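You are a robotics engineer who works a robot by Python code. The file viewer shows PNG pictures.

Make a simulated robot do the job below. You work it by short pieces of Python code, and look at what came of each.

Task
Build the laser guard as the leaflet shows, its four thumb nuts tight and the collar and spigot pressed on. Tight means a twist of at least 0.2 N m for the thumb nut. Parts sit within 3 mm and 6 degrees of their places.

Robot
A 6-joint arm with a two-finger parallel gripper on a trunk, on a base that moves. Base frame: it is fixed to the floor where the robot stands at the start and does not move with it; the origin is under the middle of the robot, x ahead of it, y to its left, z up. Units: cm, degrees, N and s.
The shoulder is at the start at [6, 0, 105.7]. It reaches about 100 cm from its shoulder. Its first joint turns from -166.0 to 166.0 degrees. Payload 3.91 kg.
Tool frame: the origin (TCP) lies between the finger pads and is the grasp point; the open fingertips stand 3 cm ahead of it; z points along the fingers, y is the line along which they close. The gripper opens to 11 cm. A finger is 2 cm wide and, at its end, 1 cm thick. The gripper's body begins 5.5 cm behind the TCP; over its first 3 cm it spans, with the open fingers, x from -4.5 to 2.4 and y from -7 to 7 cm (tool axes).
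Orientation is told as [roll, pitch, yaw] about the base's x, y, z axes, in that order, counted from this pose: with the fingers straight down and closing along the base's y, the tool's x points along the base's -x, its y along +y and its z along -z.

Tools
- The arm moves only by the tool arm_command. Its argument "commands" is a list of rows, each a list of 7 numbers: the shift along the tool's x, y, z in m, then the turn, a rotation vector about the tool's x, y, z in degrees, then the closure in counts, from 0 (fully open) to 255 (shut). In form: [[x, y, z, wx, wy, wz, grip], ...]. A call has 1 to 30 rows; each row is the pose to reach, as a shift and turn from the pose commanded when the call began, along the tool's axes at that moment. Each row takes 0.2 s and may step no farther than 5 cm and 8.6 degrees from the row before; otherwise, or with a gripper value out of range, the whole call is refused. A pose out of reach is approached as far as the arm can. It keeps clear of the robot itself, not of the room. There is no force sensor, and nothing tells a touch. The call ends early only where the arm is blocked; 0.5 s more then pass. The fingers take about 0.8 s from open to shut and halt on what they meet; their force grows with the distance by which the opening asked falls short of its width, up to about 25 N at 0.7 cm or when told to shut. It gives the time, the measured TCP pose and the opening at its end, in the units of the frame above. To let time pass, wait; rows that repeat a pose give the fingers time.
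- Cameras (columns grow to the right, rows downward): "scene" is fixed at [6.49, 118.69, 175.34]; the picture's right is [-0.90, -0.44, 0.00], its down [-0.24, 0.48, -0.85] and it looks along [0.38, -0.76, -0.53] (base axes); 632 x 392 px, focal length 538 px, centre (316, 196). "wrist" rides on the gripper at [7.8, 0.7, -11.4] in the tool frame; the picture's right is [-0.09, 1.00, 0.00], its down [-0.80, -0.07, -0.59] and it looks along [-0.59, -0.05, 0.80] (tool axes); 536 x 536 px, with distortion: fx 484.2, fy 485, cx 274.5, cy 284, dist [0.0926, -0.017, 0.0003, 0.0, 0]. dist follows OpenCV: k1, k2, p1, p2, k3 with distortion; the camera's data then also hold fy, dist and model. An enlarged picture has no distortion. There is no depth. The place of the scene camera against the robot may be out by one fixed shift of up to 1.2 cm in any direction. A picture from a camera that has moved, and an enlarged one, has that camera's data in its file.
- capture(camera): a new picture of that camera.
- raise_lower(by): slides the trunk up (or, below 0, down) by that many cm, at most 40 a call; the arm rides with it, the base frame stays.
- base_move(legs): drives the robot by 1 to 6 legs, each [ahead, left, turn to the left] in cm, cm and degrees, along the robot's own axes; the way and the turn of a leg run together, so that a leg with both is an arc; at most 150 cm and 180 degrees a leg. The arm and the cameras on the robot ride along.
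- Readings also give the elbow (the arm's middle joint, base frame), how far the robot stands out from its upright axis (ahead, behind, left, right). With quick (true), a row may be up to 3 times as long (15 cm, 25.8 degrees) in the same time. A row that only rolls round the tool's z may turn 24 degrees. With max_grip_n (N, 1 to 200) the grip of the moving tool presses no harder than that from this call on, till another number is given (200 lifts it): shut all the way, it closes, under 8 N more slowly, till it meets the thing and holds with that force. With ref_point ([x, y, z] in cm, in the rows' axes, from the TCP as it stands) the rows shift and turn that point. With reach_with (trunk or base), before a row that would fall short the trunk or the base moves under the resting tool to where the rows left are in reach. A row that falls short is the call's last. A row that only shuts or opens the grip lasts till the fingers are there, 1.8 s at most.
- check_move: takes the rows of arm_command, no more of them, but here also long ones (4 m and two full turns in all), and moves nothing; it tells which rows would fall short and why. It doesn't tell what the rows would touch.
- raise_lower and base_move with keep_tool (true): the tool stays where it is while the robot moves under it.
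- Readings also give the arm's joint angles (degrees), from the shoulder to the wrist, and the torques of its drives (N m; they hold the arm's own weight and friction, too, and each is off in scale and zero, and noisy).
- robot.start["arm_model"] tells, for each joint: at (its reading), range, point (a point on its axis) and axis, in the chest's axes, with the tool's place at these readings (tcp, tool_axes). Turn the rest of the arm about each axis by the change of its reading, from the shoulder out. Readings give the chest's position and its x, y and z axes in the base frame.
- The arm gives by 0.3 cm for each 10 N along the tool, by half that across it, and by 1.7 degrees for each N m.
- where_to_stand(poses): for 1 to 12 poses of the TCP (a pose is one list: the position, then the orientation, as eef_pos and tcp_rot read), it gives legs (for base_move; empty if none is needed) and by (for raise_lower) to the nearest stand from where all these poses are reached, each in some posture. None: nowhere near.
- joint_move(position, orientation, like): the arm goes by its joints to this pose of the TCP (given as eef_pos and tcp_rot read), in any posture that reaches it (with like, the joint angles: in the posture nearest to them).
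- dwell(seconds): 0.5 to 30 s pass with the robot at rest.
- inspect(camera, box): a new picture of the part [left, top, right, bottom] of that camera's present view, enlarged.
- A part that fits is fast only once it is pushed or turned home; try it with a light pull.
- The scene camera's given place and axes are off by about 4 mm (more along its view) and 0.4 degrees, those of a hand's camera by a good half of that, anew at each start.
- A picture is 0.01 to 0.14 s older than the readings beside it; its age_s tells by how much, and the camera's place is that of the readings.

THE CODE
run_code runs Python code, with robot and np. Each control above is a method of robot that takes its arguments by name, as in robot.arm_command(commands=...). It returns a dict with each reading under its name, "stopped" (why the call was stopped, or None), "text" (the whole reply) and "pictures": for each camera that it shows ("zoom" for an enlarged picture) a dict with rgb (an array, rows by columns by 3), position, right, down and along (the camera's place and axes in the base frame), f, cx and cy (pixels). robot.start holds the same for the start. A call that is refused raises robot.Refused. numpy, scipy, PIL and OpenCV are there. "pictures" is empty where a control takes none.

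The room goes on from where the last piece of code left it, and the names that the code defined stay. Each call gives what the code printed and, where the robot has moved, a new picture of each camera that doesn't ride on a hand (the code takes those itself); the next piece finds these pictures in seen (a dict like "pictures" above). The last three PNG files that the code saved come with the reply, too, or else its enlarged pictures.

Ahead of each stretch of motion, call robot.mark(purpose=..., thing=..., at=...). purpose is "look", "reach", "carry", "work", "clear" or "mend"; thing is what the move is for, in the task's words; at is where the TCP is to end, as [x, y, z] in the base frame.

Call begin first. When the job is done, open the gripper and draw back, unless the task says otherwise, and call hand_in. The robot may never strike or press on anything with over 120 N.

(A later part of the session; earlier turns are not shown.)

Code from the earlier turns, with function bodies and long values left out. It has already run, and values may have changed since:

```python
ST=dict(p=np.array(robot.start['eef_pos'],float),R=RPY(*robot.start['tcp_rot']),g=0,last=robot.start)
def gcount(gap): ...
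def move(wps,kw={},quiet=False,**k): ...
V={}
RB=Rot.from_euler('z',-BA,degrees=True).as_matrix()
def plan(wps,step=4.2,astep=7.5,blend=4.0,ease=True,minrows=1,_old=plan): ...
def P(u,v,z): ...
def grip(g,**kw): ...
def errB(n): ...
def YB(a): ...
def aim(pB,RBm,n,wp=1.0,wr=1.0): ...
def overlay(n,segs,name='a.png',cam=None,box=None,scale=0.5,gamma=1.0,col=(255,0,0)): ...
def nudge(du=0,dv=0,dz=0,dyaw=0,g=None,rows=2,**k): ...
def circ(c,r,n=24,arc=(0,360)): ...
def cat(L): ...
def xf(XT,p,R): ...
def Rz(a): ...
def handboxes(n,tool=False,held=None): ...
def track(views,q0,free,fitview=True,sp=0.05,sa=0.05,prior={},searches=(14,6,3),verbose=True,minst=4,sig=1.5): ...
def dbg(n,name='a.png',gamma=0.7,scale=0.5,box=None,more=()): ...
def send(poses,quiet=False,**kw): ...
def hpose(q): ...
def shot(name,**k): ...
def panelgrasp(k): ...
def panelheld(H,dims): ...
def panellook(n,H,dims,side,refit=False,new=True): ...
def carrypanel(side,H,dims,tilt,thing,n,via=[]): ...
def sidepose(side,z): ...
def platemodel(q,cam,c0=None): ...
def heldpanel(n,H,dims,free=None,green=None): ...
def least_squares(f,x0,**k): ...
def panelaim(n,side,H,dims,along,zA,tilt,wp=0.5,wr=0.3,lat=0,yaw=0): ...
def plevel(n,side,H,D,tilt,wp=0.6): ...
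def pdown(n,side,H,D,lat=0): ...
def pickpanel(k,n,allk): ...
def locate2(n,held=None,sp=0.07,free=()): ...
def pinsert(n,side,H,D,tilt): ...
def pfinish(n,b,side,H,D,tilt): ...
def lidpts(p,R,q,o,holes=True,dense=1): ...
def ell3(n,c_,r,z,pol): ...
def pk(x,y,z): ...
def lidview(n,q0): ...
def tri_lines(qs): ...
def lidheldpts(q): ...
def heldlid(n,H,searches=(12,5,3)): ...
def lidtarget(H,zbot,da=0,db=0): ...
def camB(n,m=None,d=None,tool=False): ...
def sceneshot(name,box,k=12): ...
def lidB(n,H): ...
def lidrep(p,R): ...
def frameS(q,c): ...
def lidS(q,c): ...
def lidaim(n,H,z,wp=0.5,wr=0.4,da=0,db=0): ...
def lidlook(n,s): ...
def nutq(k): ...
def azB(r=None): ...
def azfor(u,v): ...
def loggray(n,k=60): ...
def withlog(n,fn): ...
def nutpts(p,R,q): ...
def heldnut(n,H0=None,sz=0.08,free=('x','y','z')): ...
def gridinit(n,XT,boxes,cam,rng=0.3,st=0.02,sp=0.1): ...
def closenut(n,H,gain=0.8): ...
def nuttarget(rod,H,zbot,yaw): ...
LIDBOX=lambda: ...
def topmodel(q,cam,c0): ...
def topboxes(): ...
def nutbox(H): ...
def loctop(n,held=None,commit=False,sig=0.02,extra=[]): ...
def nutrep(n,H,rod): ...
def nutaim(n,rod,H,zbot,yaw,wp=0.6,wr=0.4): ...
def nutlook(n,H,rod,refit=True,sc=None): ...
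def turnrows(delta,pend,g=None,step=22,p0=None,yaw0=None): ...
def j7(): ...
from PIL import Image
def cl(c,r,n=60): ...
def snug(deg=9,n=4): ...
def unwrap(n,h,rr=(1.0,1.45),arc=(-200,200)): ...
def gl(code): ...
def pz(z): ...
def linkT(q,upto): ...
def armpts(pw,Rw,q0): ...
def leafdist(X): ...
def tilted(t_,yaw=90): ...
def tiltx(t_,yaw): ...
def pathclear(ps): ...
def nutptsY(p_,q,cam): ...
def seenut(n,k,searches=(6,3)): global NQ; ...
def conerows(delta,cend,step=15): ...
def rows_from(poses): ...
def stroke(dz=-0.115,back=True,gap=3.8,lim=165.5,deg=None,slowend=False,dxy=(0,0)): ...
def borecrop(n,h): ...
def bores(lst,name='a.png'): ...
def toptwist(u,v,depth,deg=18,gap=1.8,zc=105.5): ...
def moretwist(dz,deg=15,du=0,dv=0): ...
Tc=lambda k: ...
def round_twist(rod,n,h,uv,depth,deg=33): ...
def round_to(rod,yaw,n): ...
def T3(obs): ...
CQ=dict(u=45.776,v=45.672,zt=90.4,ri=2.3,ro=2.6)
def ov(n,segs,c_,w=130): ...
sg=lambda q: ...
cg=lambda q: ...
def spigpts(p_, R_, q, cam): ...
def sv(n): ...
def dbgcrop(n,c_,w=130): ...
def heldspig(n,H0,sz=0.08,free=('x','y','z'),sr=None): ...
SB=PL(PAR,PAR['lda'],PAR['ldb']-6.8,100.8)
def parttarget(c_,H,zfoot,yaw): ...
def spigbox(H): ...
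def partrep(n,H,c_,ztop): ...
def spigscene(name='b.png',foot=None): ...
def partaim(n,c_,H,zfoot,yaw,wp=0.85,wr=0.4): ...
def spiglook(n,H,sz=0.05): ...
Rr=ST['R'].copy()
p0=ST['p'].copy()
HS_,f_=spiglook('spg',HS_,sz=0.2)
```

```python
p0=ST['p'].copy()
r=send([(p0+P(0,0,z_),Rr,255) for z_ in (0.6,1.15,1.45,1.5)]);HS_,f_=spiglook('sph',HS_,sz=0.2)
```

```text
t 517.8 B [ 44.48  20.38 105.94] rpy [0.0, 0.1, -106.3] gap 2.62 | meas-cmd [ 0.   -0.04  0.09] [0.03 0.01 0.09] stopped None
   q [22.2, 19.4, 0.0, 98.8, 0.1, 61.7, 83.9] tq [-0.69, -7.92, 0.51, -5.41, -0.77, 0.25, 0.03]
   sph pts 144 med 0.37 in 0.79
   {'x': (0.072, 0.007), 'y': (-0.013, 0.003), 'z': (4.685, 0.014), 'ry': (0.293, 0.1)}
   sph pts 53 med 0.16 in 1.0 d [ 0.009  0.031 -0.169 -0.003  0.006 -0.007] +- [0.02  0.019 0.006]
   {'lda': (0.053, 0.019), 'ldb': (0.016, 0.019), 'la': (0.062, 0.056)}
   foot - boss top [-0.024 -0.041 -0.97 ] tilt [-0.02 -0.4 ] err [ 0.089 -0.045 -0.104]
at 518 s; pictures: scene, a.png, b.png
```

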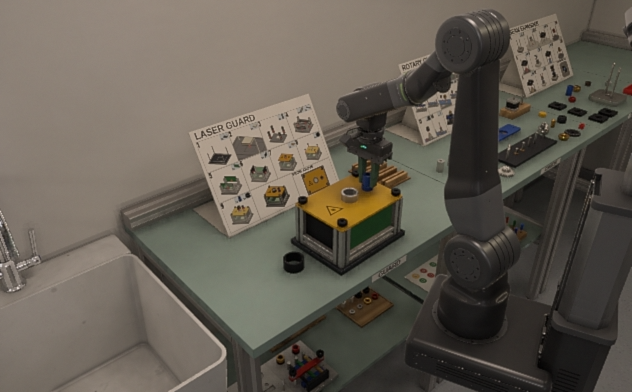

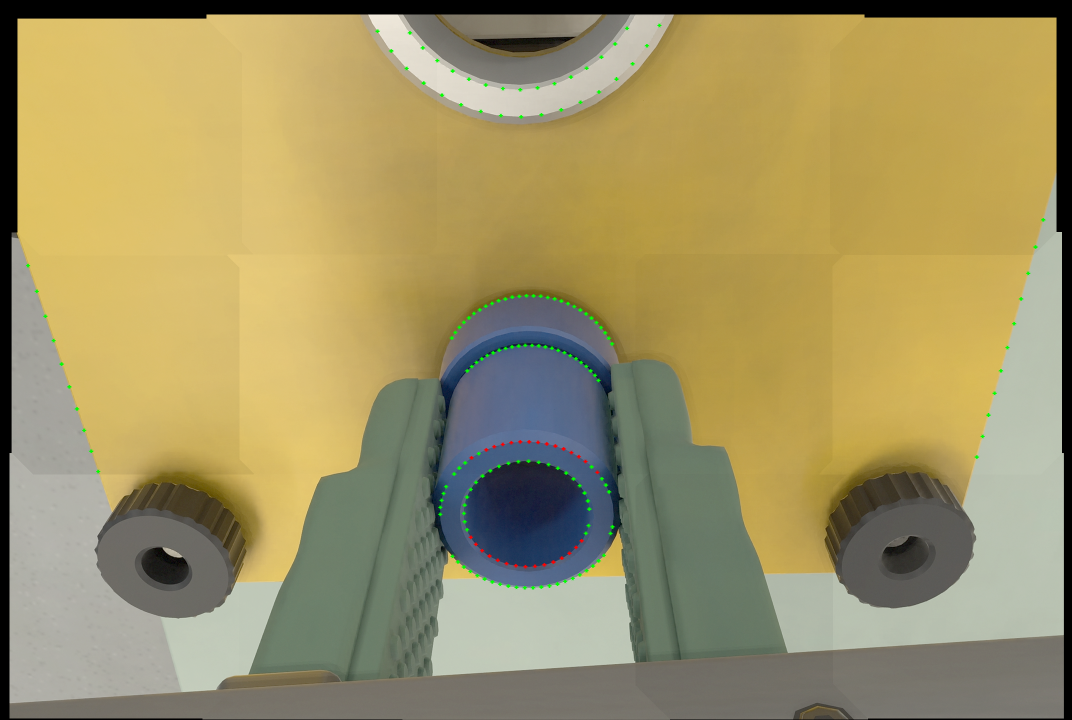

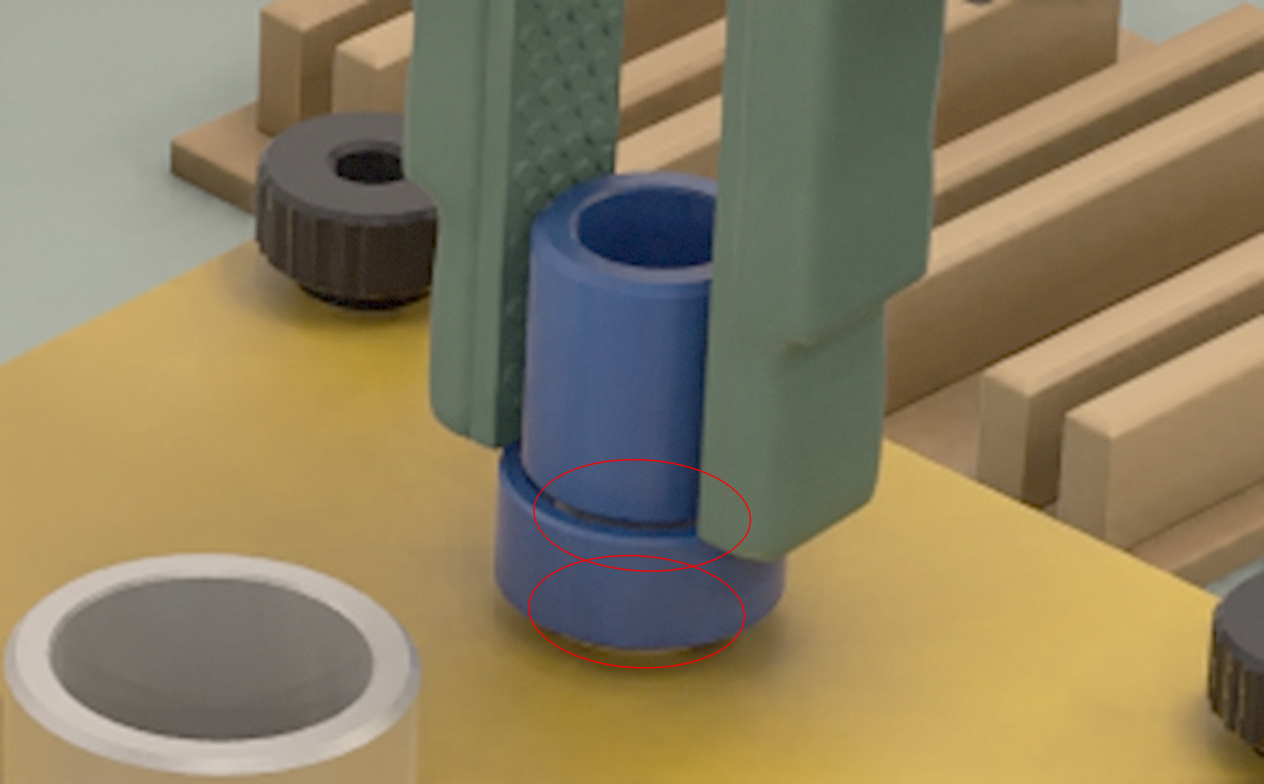

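```python
b=RB@ST['p'];print(b)
r=send([(P(b[0]-0.05*k,b[1]+0.02,z_),Rr,255) for k,z_ in ((0,105.4),(0.3,104.8),(0.7,104.2),(1,103.65),(1,103.6),(1,103.6))]);HS_,f_=spiglook('spi',HS_,sz=0.2)
```

```text
[ 44.47429098  20.42642339 105.84861085]
t 519.0 B [ 44.41  20.39 105.5 ] rpy [0.4, 0.0, -106.4] gap 2.62 | meas-cmd [-0.01 -0.06  1.9 ] [-0.03 -0.4  -0.01] stopped None
   q [22.2, 20.1, 0.0, 99.1, 0.1, 60.6, 83.9] tq [-1.13, 4.5, 0.5, 5.53, 1.15, 0.34, 0.06]
   spi pts 143 med 0.52 in 0.73
   {'x': (0.068, 0.008), 'y': (-0.008, 0.004), 'z': (4.684, 0.016), 'ry': (0.279, 0.117)}
   spi pts 51 med 0.15 in 1.0 d [ 0.023  0.007 -0.101 -0.001 -0.011  0.007] +- [0.02  0.019 0.006]
   {'lda': (0.052, 0.019), 'ldb': (0.018, 0.019), 'la': (0.023, 0.056)}
   foot - boss top [-0.018 -0.015 -1.312] tilt [-0.35 -0.34] err [ 0.113 -0.032  1.802]
at 519 s; pictures: scene, a.png, b.png
```

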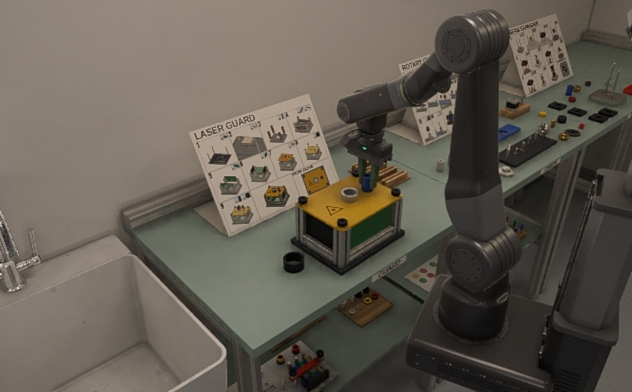

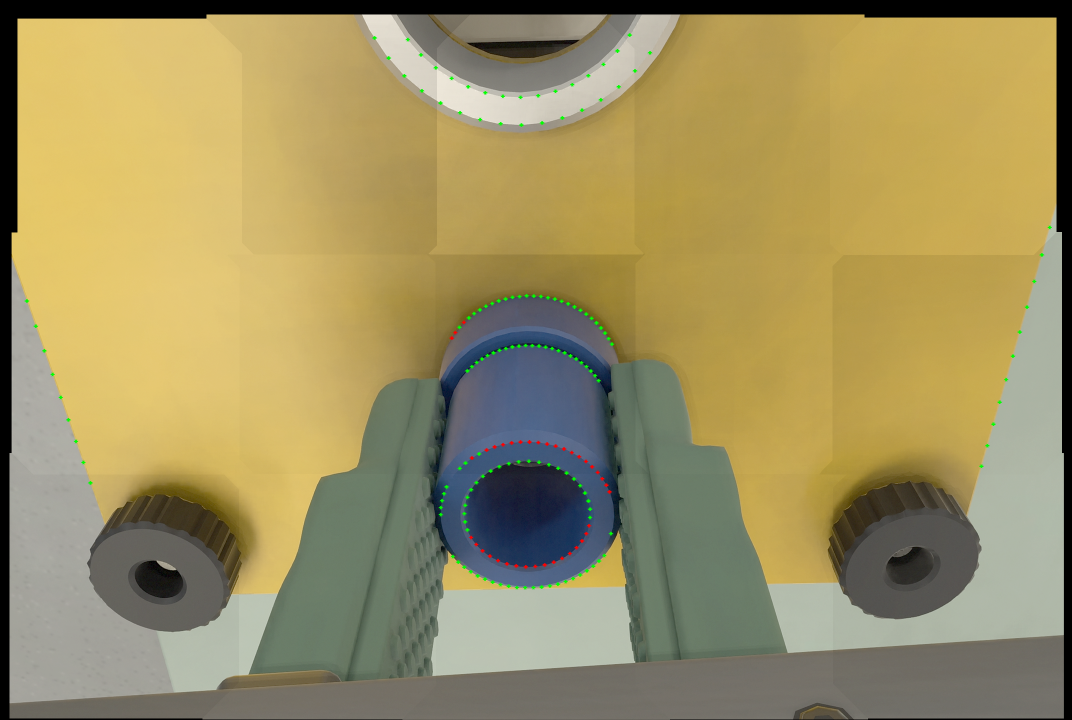

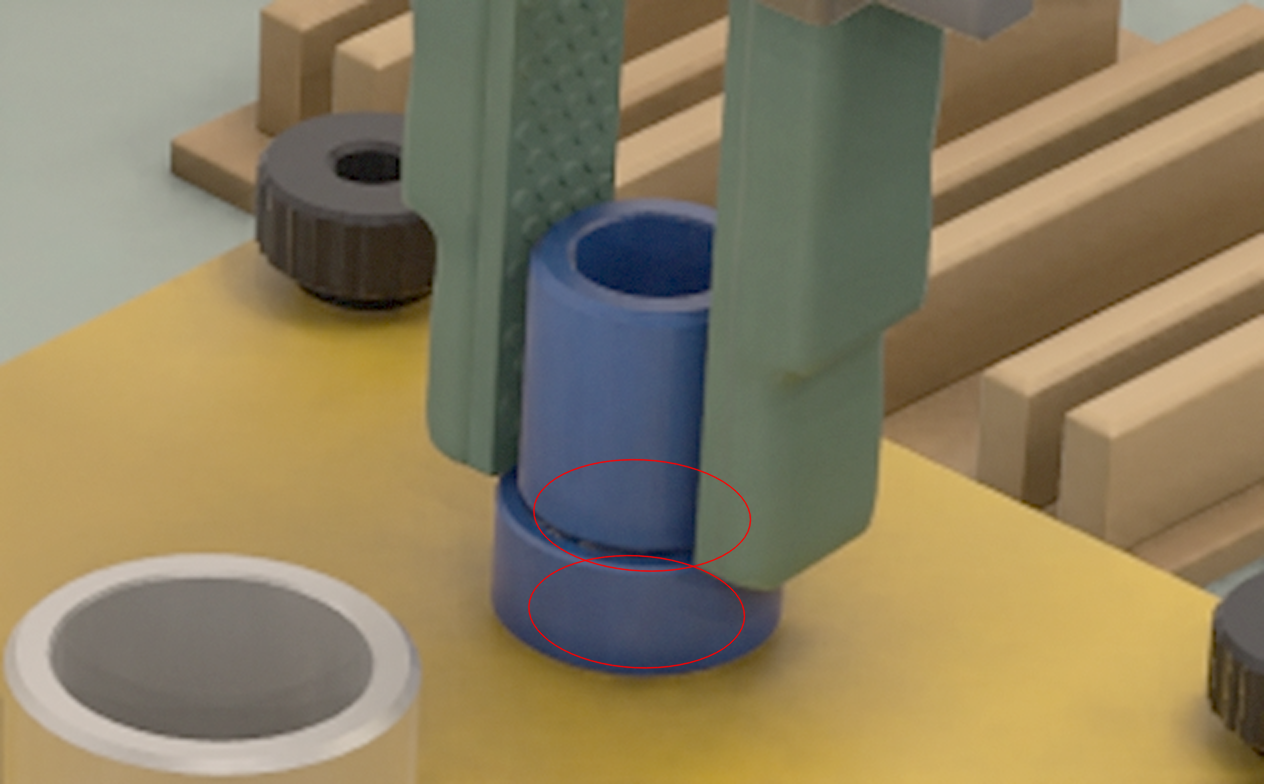

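```python
r=send([(P(b[0]-0.05*k,b[1]+0.02,z_),Rr,255) for k,z_ in ((0.5,104.5),(0.1,105.4),(0,105.8),(0,105.85))]);HS_,f_=spiglook('spj',HS_,sz=0.2)
```

```text
t 520.1 B [ 44.55  20.36 105.92] rpy [0.1, 0.1, -106.3] gap 2.62 | meas-cmd [ 0.08 -0.09  0.07] [ 0.04 -0.09  0.09] stopped None
   q [22.2, 19.4, 0.0, 98.9, 0.1, 61.7, 84.0] tq [-1.02, -7.9, 0.66, -5.57, -0.63, 0.4, 0.03]
   spj pts 144 med 0.36 in 0.76
   {'x': (0.07, 0.007), 'y': (-0.012, 0.003), 'z': (4.684, 0.015), 'ry': (0.296, 0.103)}
   spj pts 53 med 0.15 in 1.0 d [-0.012  0.051 -0.073 -0.001 -0.009  0.008] +- [0.02  0.019 0.006]
   {'lda': (0.054, 0.019), 'ldb': (0.015, 0.019), 'la': (0.026, 0.056)}
   foot - boss top [-0.032 -0.012 -0.942] tilt [-0.03 -0.38] err [ 0.079 -0.033 -0.078]
at 520 s; pictures: scene, a.png, b.png
```

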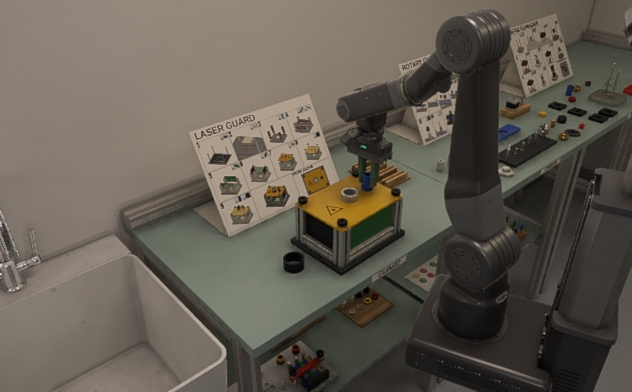

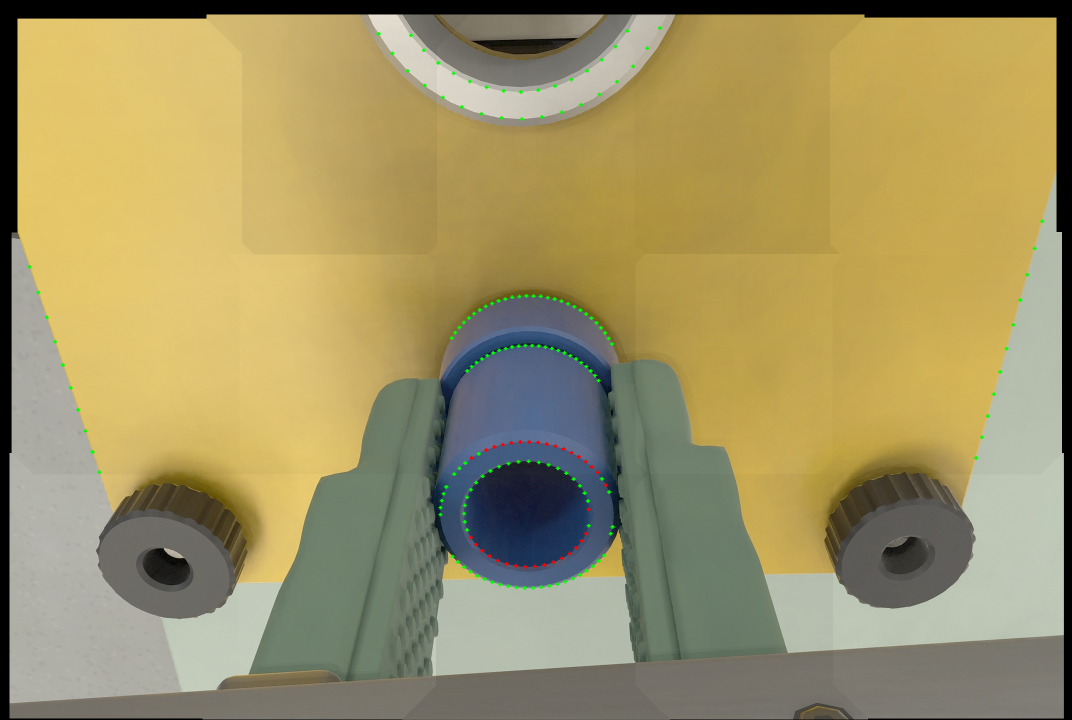

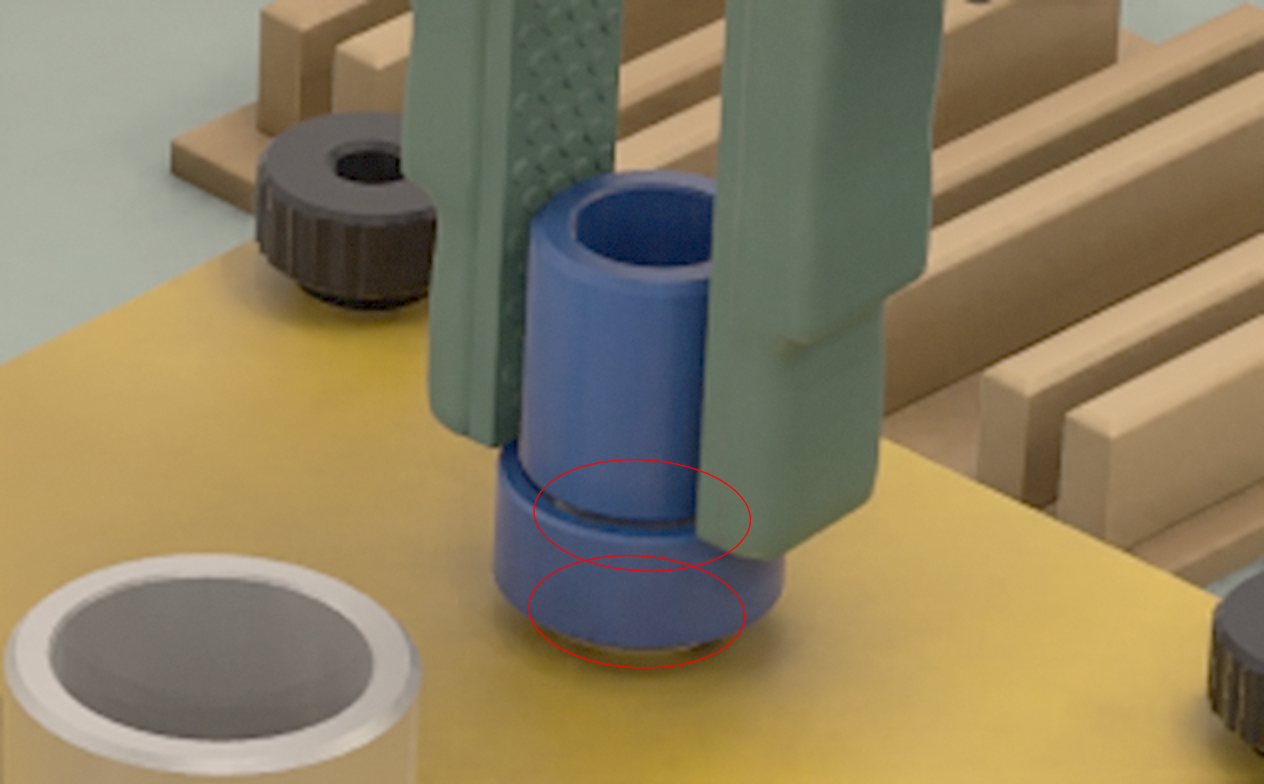

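```python
def spigq(n,H):
    import io,contextlib
    with contextlib.redirect_stdout(io.StringIO()):
        shot(n);H=heldspig(n,H,sz=0.05,free=('x','y','z','ry'),sr=0.5);loctop(n,spigbox(H));f=partrep(n,H,SB,102.03)
    tq=ST['last']['joint torques']
    print(n,'cmd z',round(ST['p'][2],2),'foot',np.round(f,3),'errz',round(errB(n)[0][2],3),'Hz',round(H['z'],3),'tq2,4,6',tq[1],tq[3],tq[5]);return H,f
for i,z_ in enumerate((105.62,105.42)):
    send([(P(b[0],b[1]+0.02,z_),Rr,255)]*2,quiet=True);HS_,f_=spigq('spk%d'%i,HS_)
```

```text
spk0 cmd z 105.62 foot [-0.018  0.012 -1.089] errz 0.004 Hz 4.684 tq2,4,6 -7.27 -5.79 0.27
spk1 cmd z 105.42 foot [-0.01   0.025 -1.304] errz -0.011 Hz 4.684 tq2,4,6 -7.68 -5.38 0.19
at 521 s; pictures: scene, 3358_zoom.png, 3359_zoom.png, 3360_zoom.png
```

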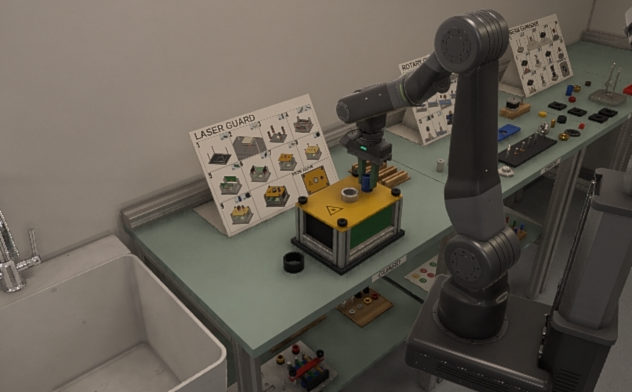

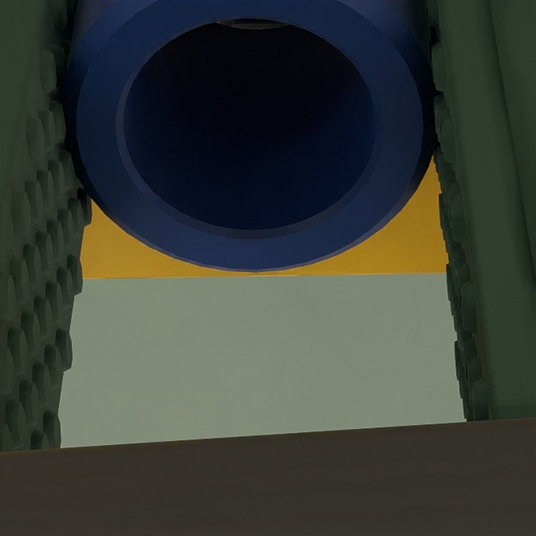

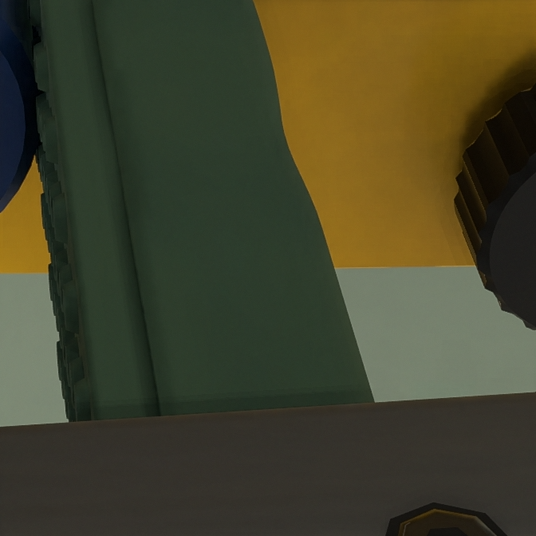

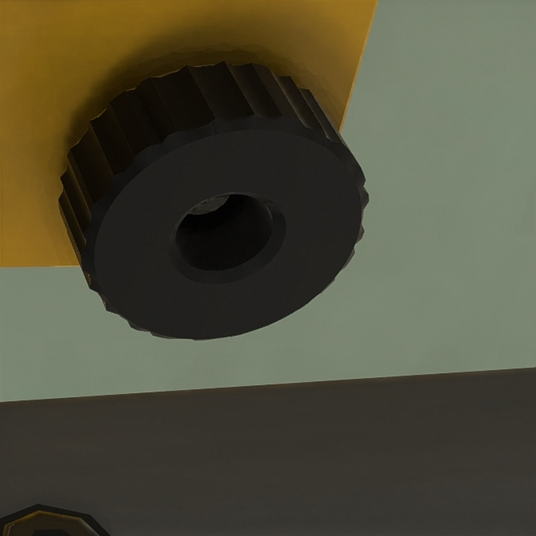

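```python
for i,z_ in enumerate((105.60,105.72,105.84)):
    send([(P(b[0],b[1]+0.02,z_),Rr,255)]*2,quiet=True);HS_,f_=spigq('spl%d'%i,HS_)
    if f_[2]>-1.2: break
spigscene('a.png')
```

```text
spl0 cmd z 105.6 foot [-0.016 -0.051 -1.244] errz -0.133 Hz 4.682 tq2,4,6 -7.54 -6.05 0.09
spl1 cmd z 105.72 foot [-0.025 -0.044 -1.198] errz -0.207 Hz 4.682 tq2,4,6 -8.0 -5.55 0.41
at 522 s; pictures: scene, a.png
```

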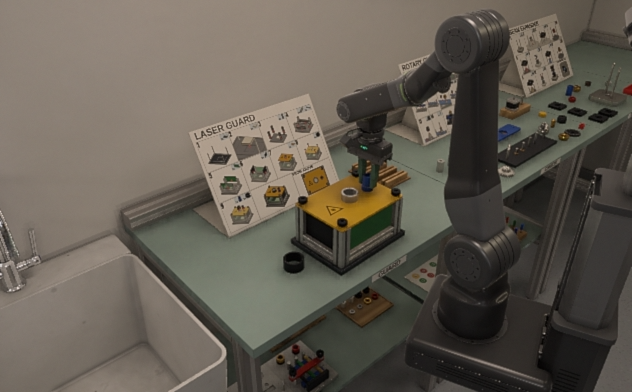

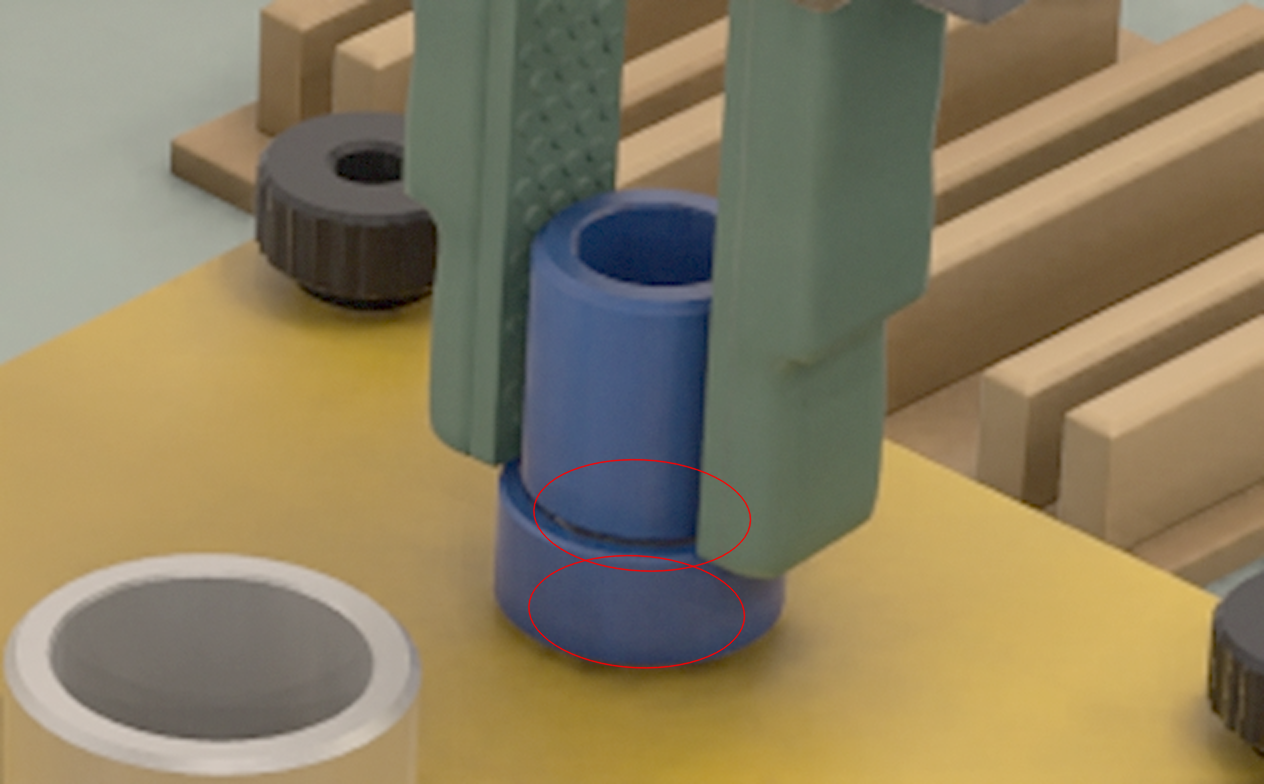

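```python
send([(P(b[0],b[1]+0.04,z_),Rr,255) for z_ in (105.45,105.1,104.7,104.7)],quiet=True);HS_,f_=spigq('spm0',HS_)
send([(P(b[0],b[1]+0.04,z_),Rr,255) for z_ in (105.0,105.3,105.5,105.55)],quiet=True);HS_,f_=spigq('spm1',HS_)
send([(P(b[0],b[1]+0.04,z_),Rr,255) for z_ in (105.65,105.72)],quiet=True);HS_,f_=spigq('spm2',HS_)
spigscene('a.png')
```

```text
spm0 cmd z 104.7 foot [-0.025 -0.025 -1.305] errz 0.707 Hz 4.683 tq2,4,6 -2.79 -1.78 0.07
spm1 cmd z 105.55 foot [-0.027  0.007 -1.286] errz -0.123 Hz 4.684 tq2,4,6 -7.53 -5.8 0.3
spm2 cmd z 105.72 foot [-0.032 -0.013 -1.18 ] errz -0.187 Hz 4.683 tq2,4,6 -8.19 -5.44 0.4
at 525 s; pictures: scene, a.png
```

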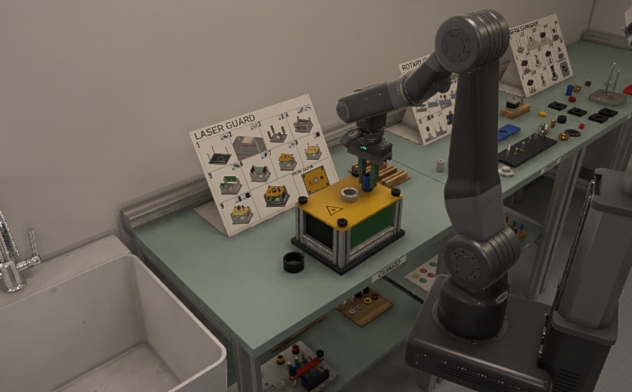

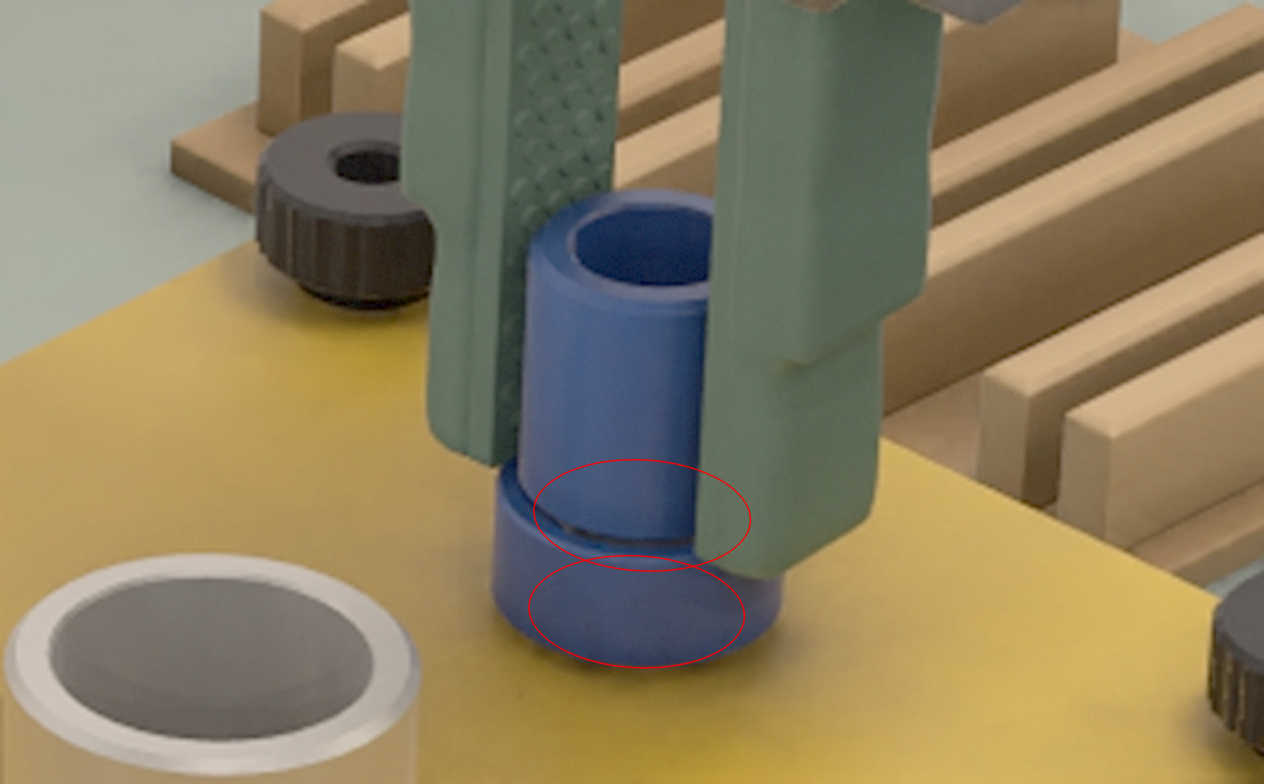

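```python
robot.mark(purpose='mend',thing='spigot',at=P(b[0],b[1],105.45).tolist())
rows=[(P(b[0],b[1]+0.04,z_),Rr,255) for z_ in (106.3,106.85,106.95)]
send(rows,quiet=True);HS_,f_=spigq('spn0',HS_)
du,dv=-0.7*f_[0],-0.7*f_[1]
rows=[(P(b[0]+du,b[1]+0.04+dv,z_),Rr,255) for z_ in (106.7,106.3,105.9,105.5,105.0,104.4,104.35)]
send(rows,quiet=True);HS_,f_=spigq('spn1',HS_);spigscene('a.png')
```

```text
spn0 cmd z 106.95 foot [-0.044 -0.054  0.26 ] errz 0.023 Hz 4.683 tq2,4,6 -7.22 -6.12 0.0
spn1 cmd z 104.35 foot [ 0.007 -0.017 -1.274] errz 1.091 Hz 4.684 tq2,4,6 1.35 0.43 -0.63
at 527 s; pictures: scene, a.png
```

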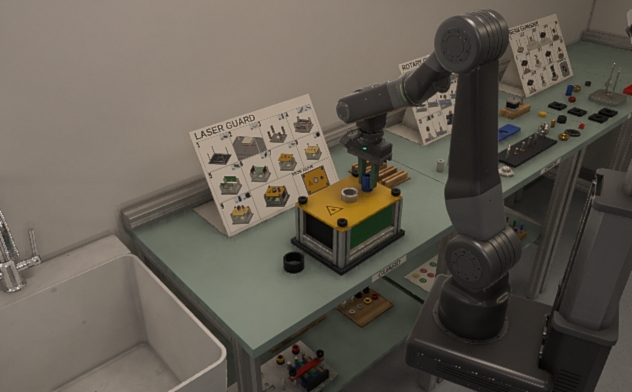

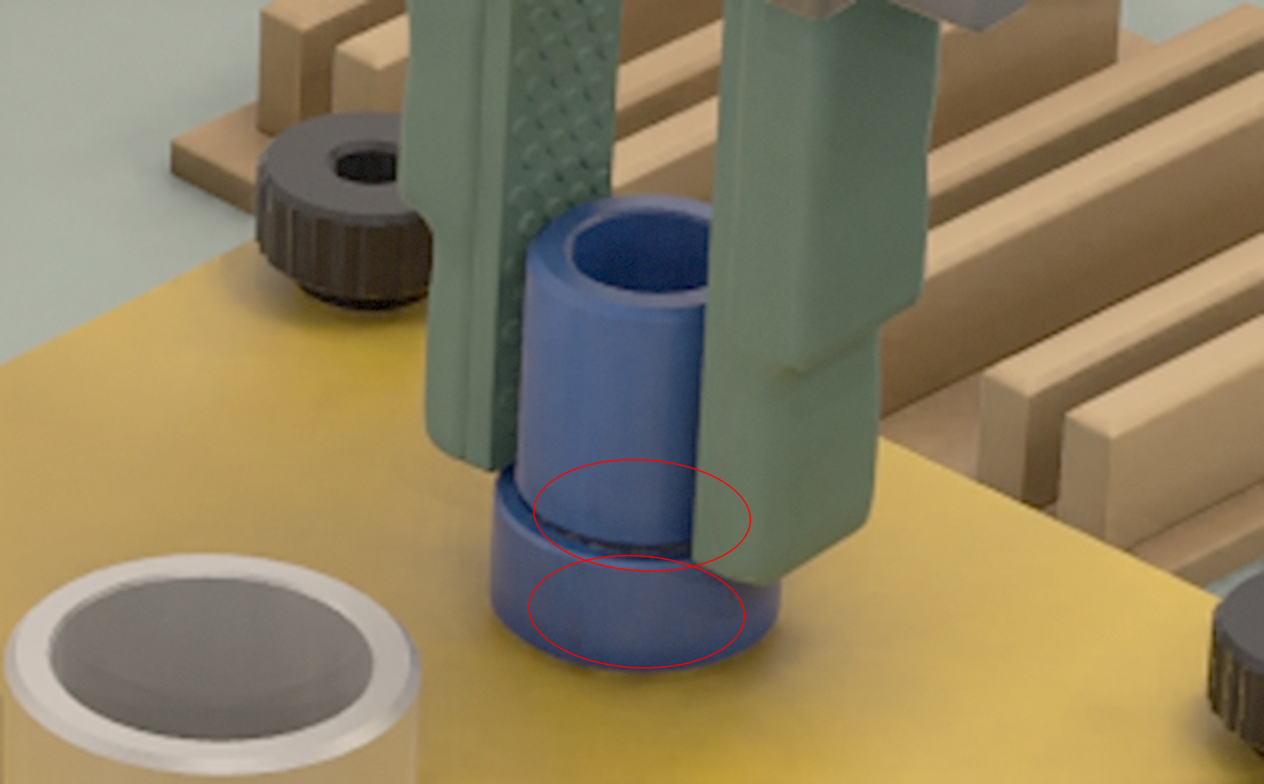

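```python
pb=RB@ST['p']
send([(P(pb[0],pb[1],z_),Rr,255) for z_ in (104.8,105.2,105.45,105.6,105.7,105.76)],quiet=True);HS_,f_=spigq('spn2',HS_);spigscene('a.png')
```

```text
spn2 cmd z 105.76 foot [ 0.014 -0.017 -1.273] errz -0.318 Hz 4.685 tq2,4,6 -10.0 -8.6 -0.09
at 529 s; pictures: scene, a.png
```

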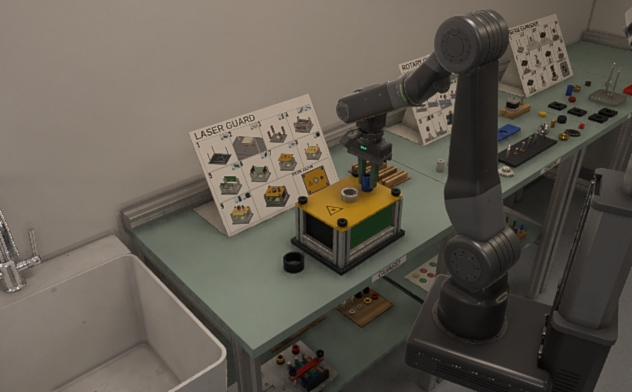

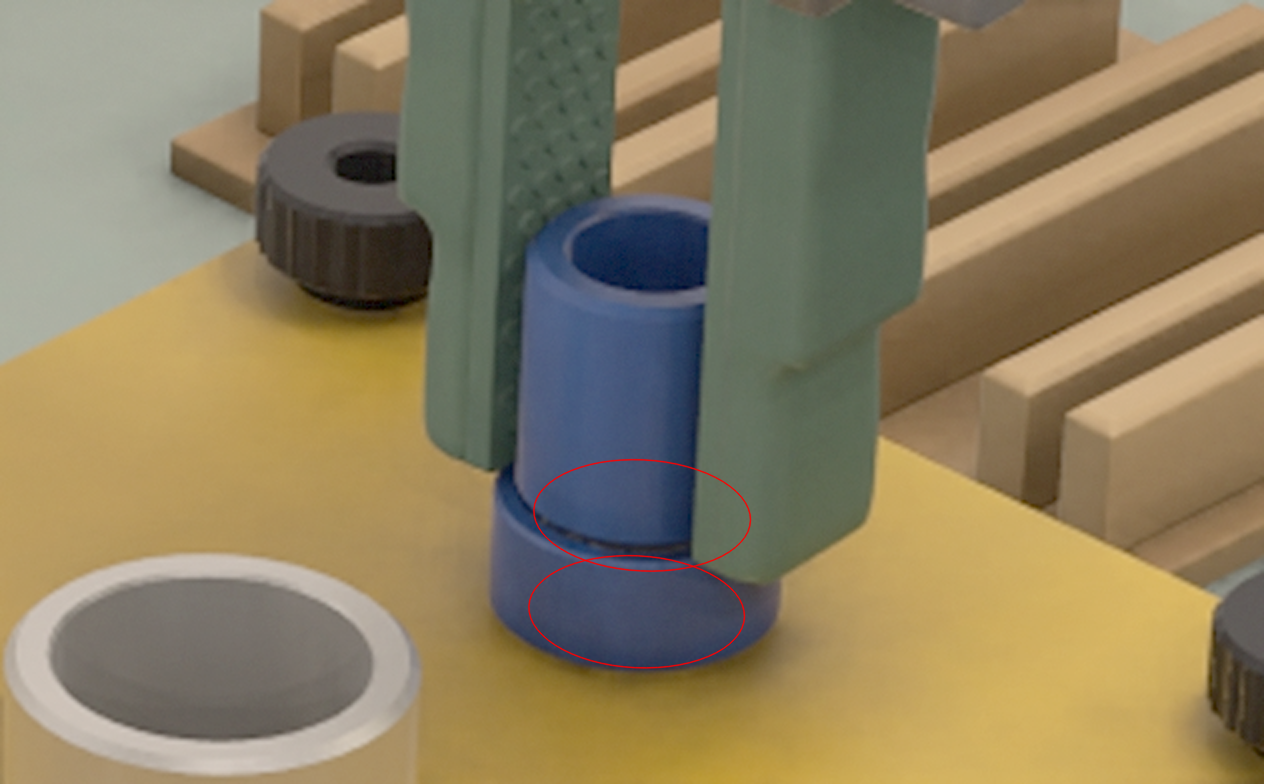

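```python
robot.mark(purpose='clear',thing='spigot',at=P(pb[0],pb[1],109.3).tolist())
send([(P(pb[0],pb[1],105.5),Rr,255),(P(pb[0],pb[1],105.48),Rr,gcount(4.6))]+[(P(pb[0],pb[1],105.5),Rr,gcount(4.6))]*2,quiet=True)
print(ST['last']['finger_gap'])
if ST['last']['finger_gap']<4: grip(gcount(4.6))
robot.mark(purpose='reach',thing='collar',at=P(CQ['u'],CQ['v'],91.35).tolist())
wps=[(P(pb[0],pb[1],110),None,None),(P(45.0,32,109.5),None,gcount(7.4)),(P(45.65,45.7,107.5),None,None),(P(45.65,45.7,96.0),None,None)]
ps=plan(wps,blend=2.5,step=4.0);print([tuple(np.round(RB@p_,1).tolist()) for p_,_,_ in ps])
r=send(ps);shot('coa');print(errB('coa')[0]);overlay('coa',cg(CQ),gamma=0.55);spigscene('b.png')
```

```text
4.64
[(44.5, 20.5, 107.5), (44.6, 22.6, 109.9), (44.8, 26.3, 109.7), (44.9, 30.0, 109.6), (45.1, 33.7, 109.2), (45.3, 37.4, 108.7), (45.4, 41.0, 108.2), (45.6, 44.6, 107.4), (45.7, 45.7, 104.0), (45.7, 45.7, 100.3), (45.7, 45.7, 97.3), (45.7, 45.7, 96.0)]
t 533.2 B [45.93 45.7  96.01] rpy [-0.1, 0.0, -106.6] gap 7.4 | meas-cmd [0.28 0.   0.01] [-0.08  0.1  -0.21] stopped None
   q [-11.5, 34.0, 0.0, 97.4, 0.1, 48.6, 117.7] tq [-1.02, -11.05, 0.78, -4.6, -0.55, 0.11, 0.05]
[ 0.27465582 -0.02284779  0.02648194]
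at 533 s; pictures: scene, a.png, b.png
```

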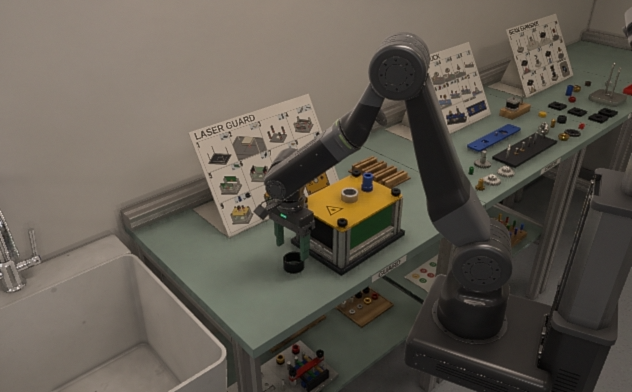

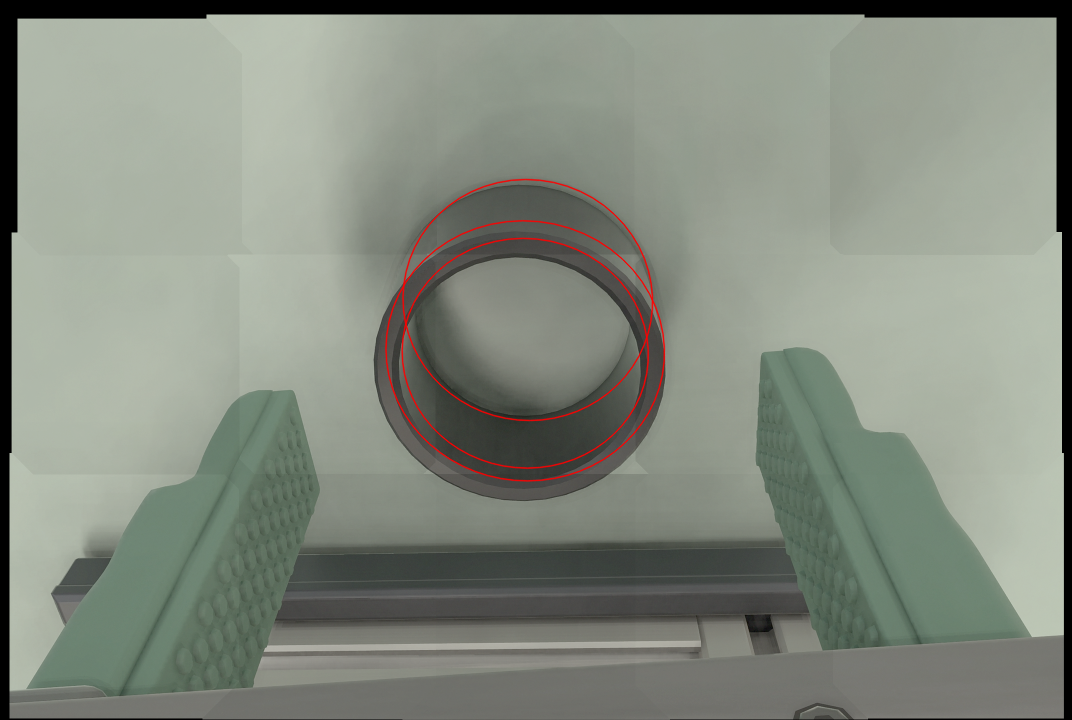

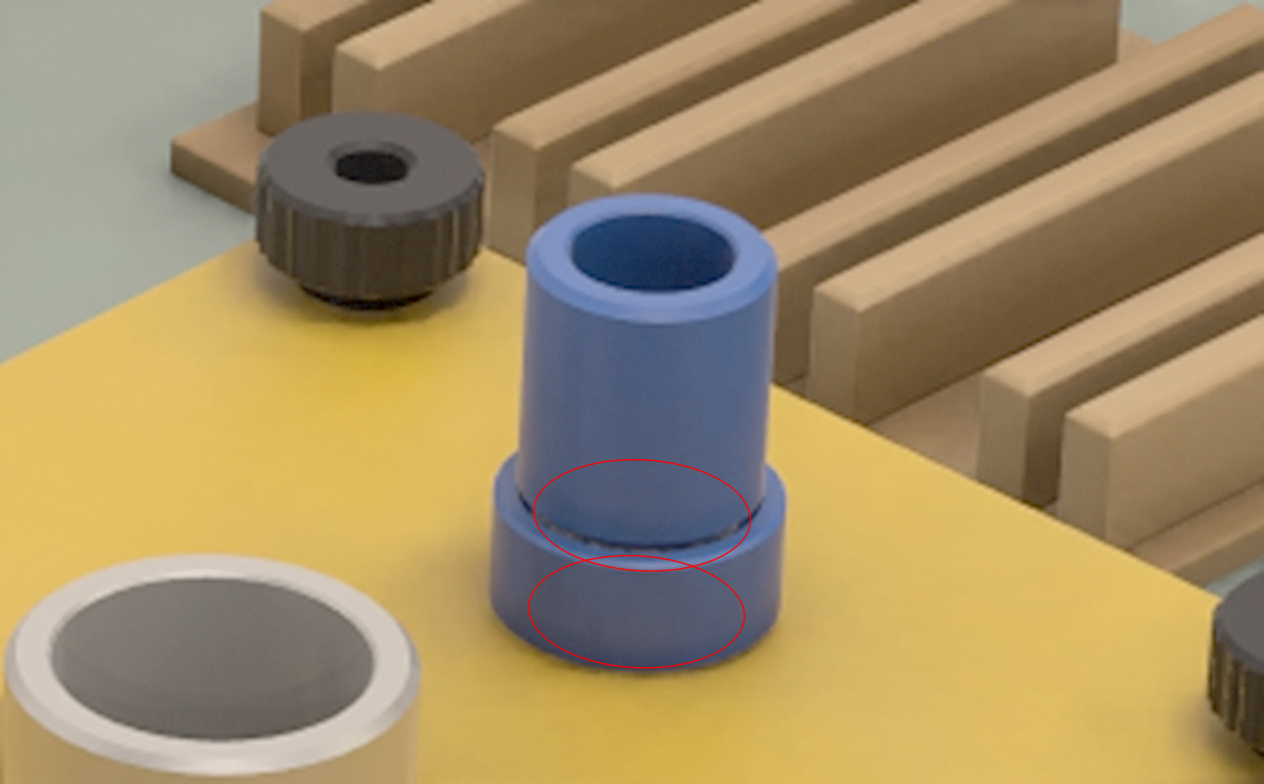

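```python
CQ=dict(u=45.68,v=45.47,h=2.6,ri=2.25,rti=2.35,rt=2.62,ro=2.7)
def collpts(p_,R_,q,cam):
    d=R_.T@(cam['position']-p_);a=np.degrees(np.arctan2(d[1],d[0]));R2=R_@Rz(a)
    parts=[xf(cat([circ([0,0,q['h']-0.1],q['ri'],n=36,arc=(-75,75)),circ([0,0,q['h']],q['rti'],n=30,arc=(110,250)),circ([0,0,q['h']-0.08],q['ro'],n=40,arc=(95,265)),
        circ([0,0,0.08],q['ro'],n=36,arc=(-60,60)),circ([0,0,0.1],q['ri'],n=30,arc=(125,235))]),p_,R2)]
    return cat(parts)
camsC={n:None for n in ('coa','n2d','n2f','rFL','n1j')}
for n in camsC: V[n].pop('d',None);camsC[n]=camB(n)
def cv_(n): return (lambda q,c:collpts(np.array([q['u'],q['v'],87.8]),np.eye(3),q,camsC[n]),handboxes(n),False)
for n in camsC: V[n]['d']=np.r_[gridinit(n,cv_(n)[0](CQ,None),handboxes(n),camB(n),rng=0.5,sp=np.array([0.25,0.25,0.08])),0,0,0]
CQ=track({n:cv_(n) for n in camsC},CQ,[k for k in CQ if k!='rt'],sp=0.08,sa=0.15,searches=(10,5,3),minst=1.0)
Image.fromarray(np.hstack([dbgcrop(n,[CQ['u'],CQ['v'],89.2],w=160) for n in ('coa','n2d','rFL')])).save('a.png')
```

```text
coa pts 170 med 0.2 in 0.98 d [ 0.051  0.062 -0.03   0.006 -0.046 -0.   ] +- [0.04  0.043 0.027]
   n2d pts 142 med 0.13 in 1.0 d [ 0.02  -0.086 -0.017 -0.081 -0.006  0.019] +- [0.049 0.046 0.046]
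   n2f pts 172 med 0.13 in 1.0 d [-0.027 -0.134 -0.013 -0.117  0.024  0.058] +- [0.049 0.045 0.042]
   rFL pts 171 med 0.12 in 1.0 d [ 0.056  0.089  0.013  0.068 -0.056  0.019] +- [0.05  0.048 0.046]
   n1j pts 164 med 0.16 in 1.0 d [-0.101  0.069 -0.019  0.007  0.159  0.088] +- [0.05  0.048 0.047]
   {'u': (45.733, 0.039), 'v': (45.565, 0.039), 'h': (2.984, 0.014), 'ri': (2.24, 0.004), 'rti': (2.362, 0.007), 'ro': (2.7, 0.005)}
at 533 s; pictures: a.png
```

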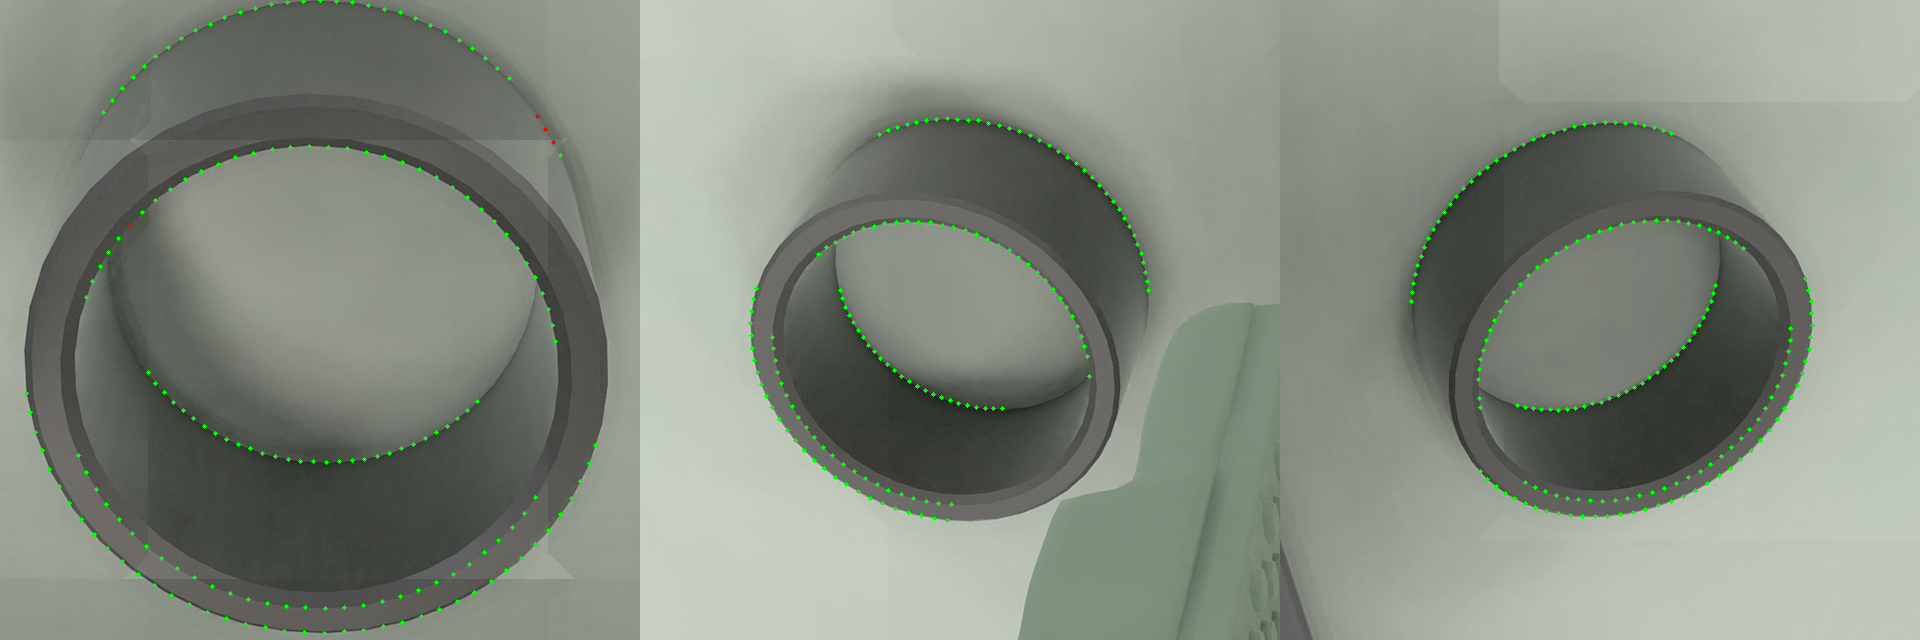

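```python
p_,R_=aim([CQ['u'],CQ['v'],91.85],YB(-85),'coa',wp=0.75,wr=0.4)
r=move([(p_,R_,None)],step=2.0);shot('cob');print(errB('cob')[0])
def heldcoll(n,H0,sz=0.08,free=('x','y','z'),sr=1.0,skip=None):
    H0=dict(H0);c0=camB(n,tool=True);hb=handboxes(n,tool=True);f=lambda q,c:collpts(*hpose(q),CQ,c0)
    d=gridinit(n,f(H0,None),hb,c0,rng=0.4,st=0.02,sp=np.array([0.3,0.3,sz]));h=dict(H0);h['x']-=d[0];h['y']-=d[1];h['z']-=d[2]
    pr={'z':(H0['z'],sz)}
    for k in ('rx','ry'):
        if k in free: pr[k]=(H0[k],sr)
    return track({n:(f,hb,True)},h,list(free),fitview=False,searches=(5,3),minst=1.0,prior=pr)
HC=heldcoll('cob',dict(x=0,y=0,z=4.05,rx=0,ry=0,rz=0),sz=0.12);dbg('cob',gamma=0.55)
```

```text
t 534.5 B [45.52 45.4  91.75] rpy [-0.1, 0.0, -106.6] gap 7.4 | meas-cmd [ 0.03 -0.14 -0.1 ] [-0.03  0.12 -0.25] stopped None
   q [-11.4, 38.4, 0.0, 99.6, 0.1, 42.0, 117.6] tq [-0.87, -11.17, 0.58, -4.4, -0.54, 0.08, 0.0]
[ 0.01827743 -0.25759905 -0.09256334]
   cob pts 167 med 0.23 in 0.96
   {'x': (0.14, 0.005), 'y': (0.173, 0.003), 'z': (3.99, 0.008)}
at 534 s; pictures: scene, a.png
```

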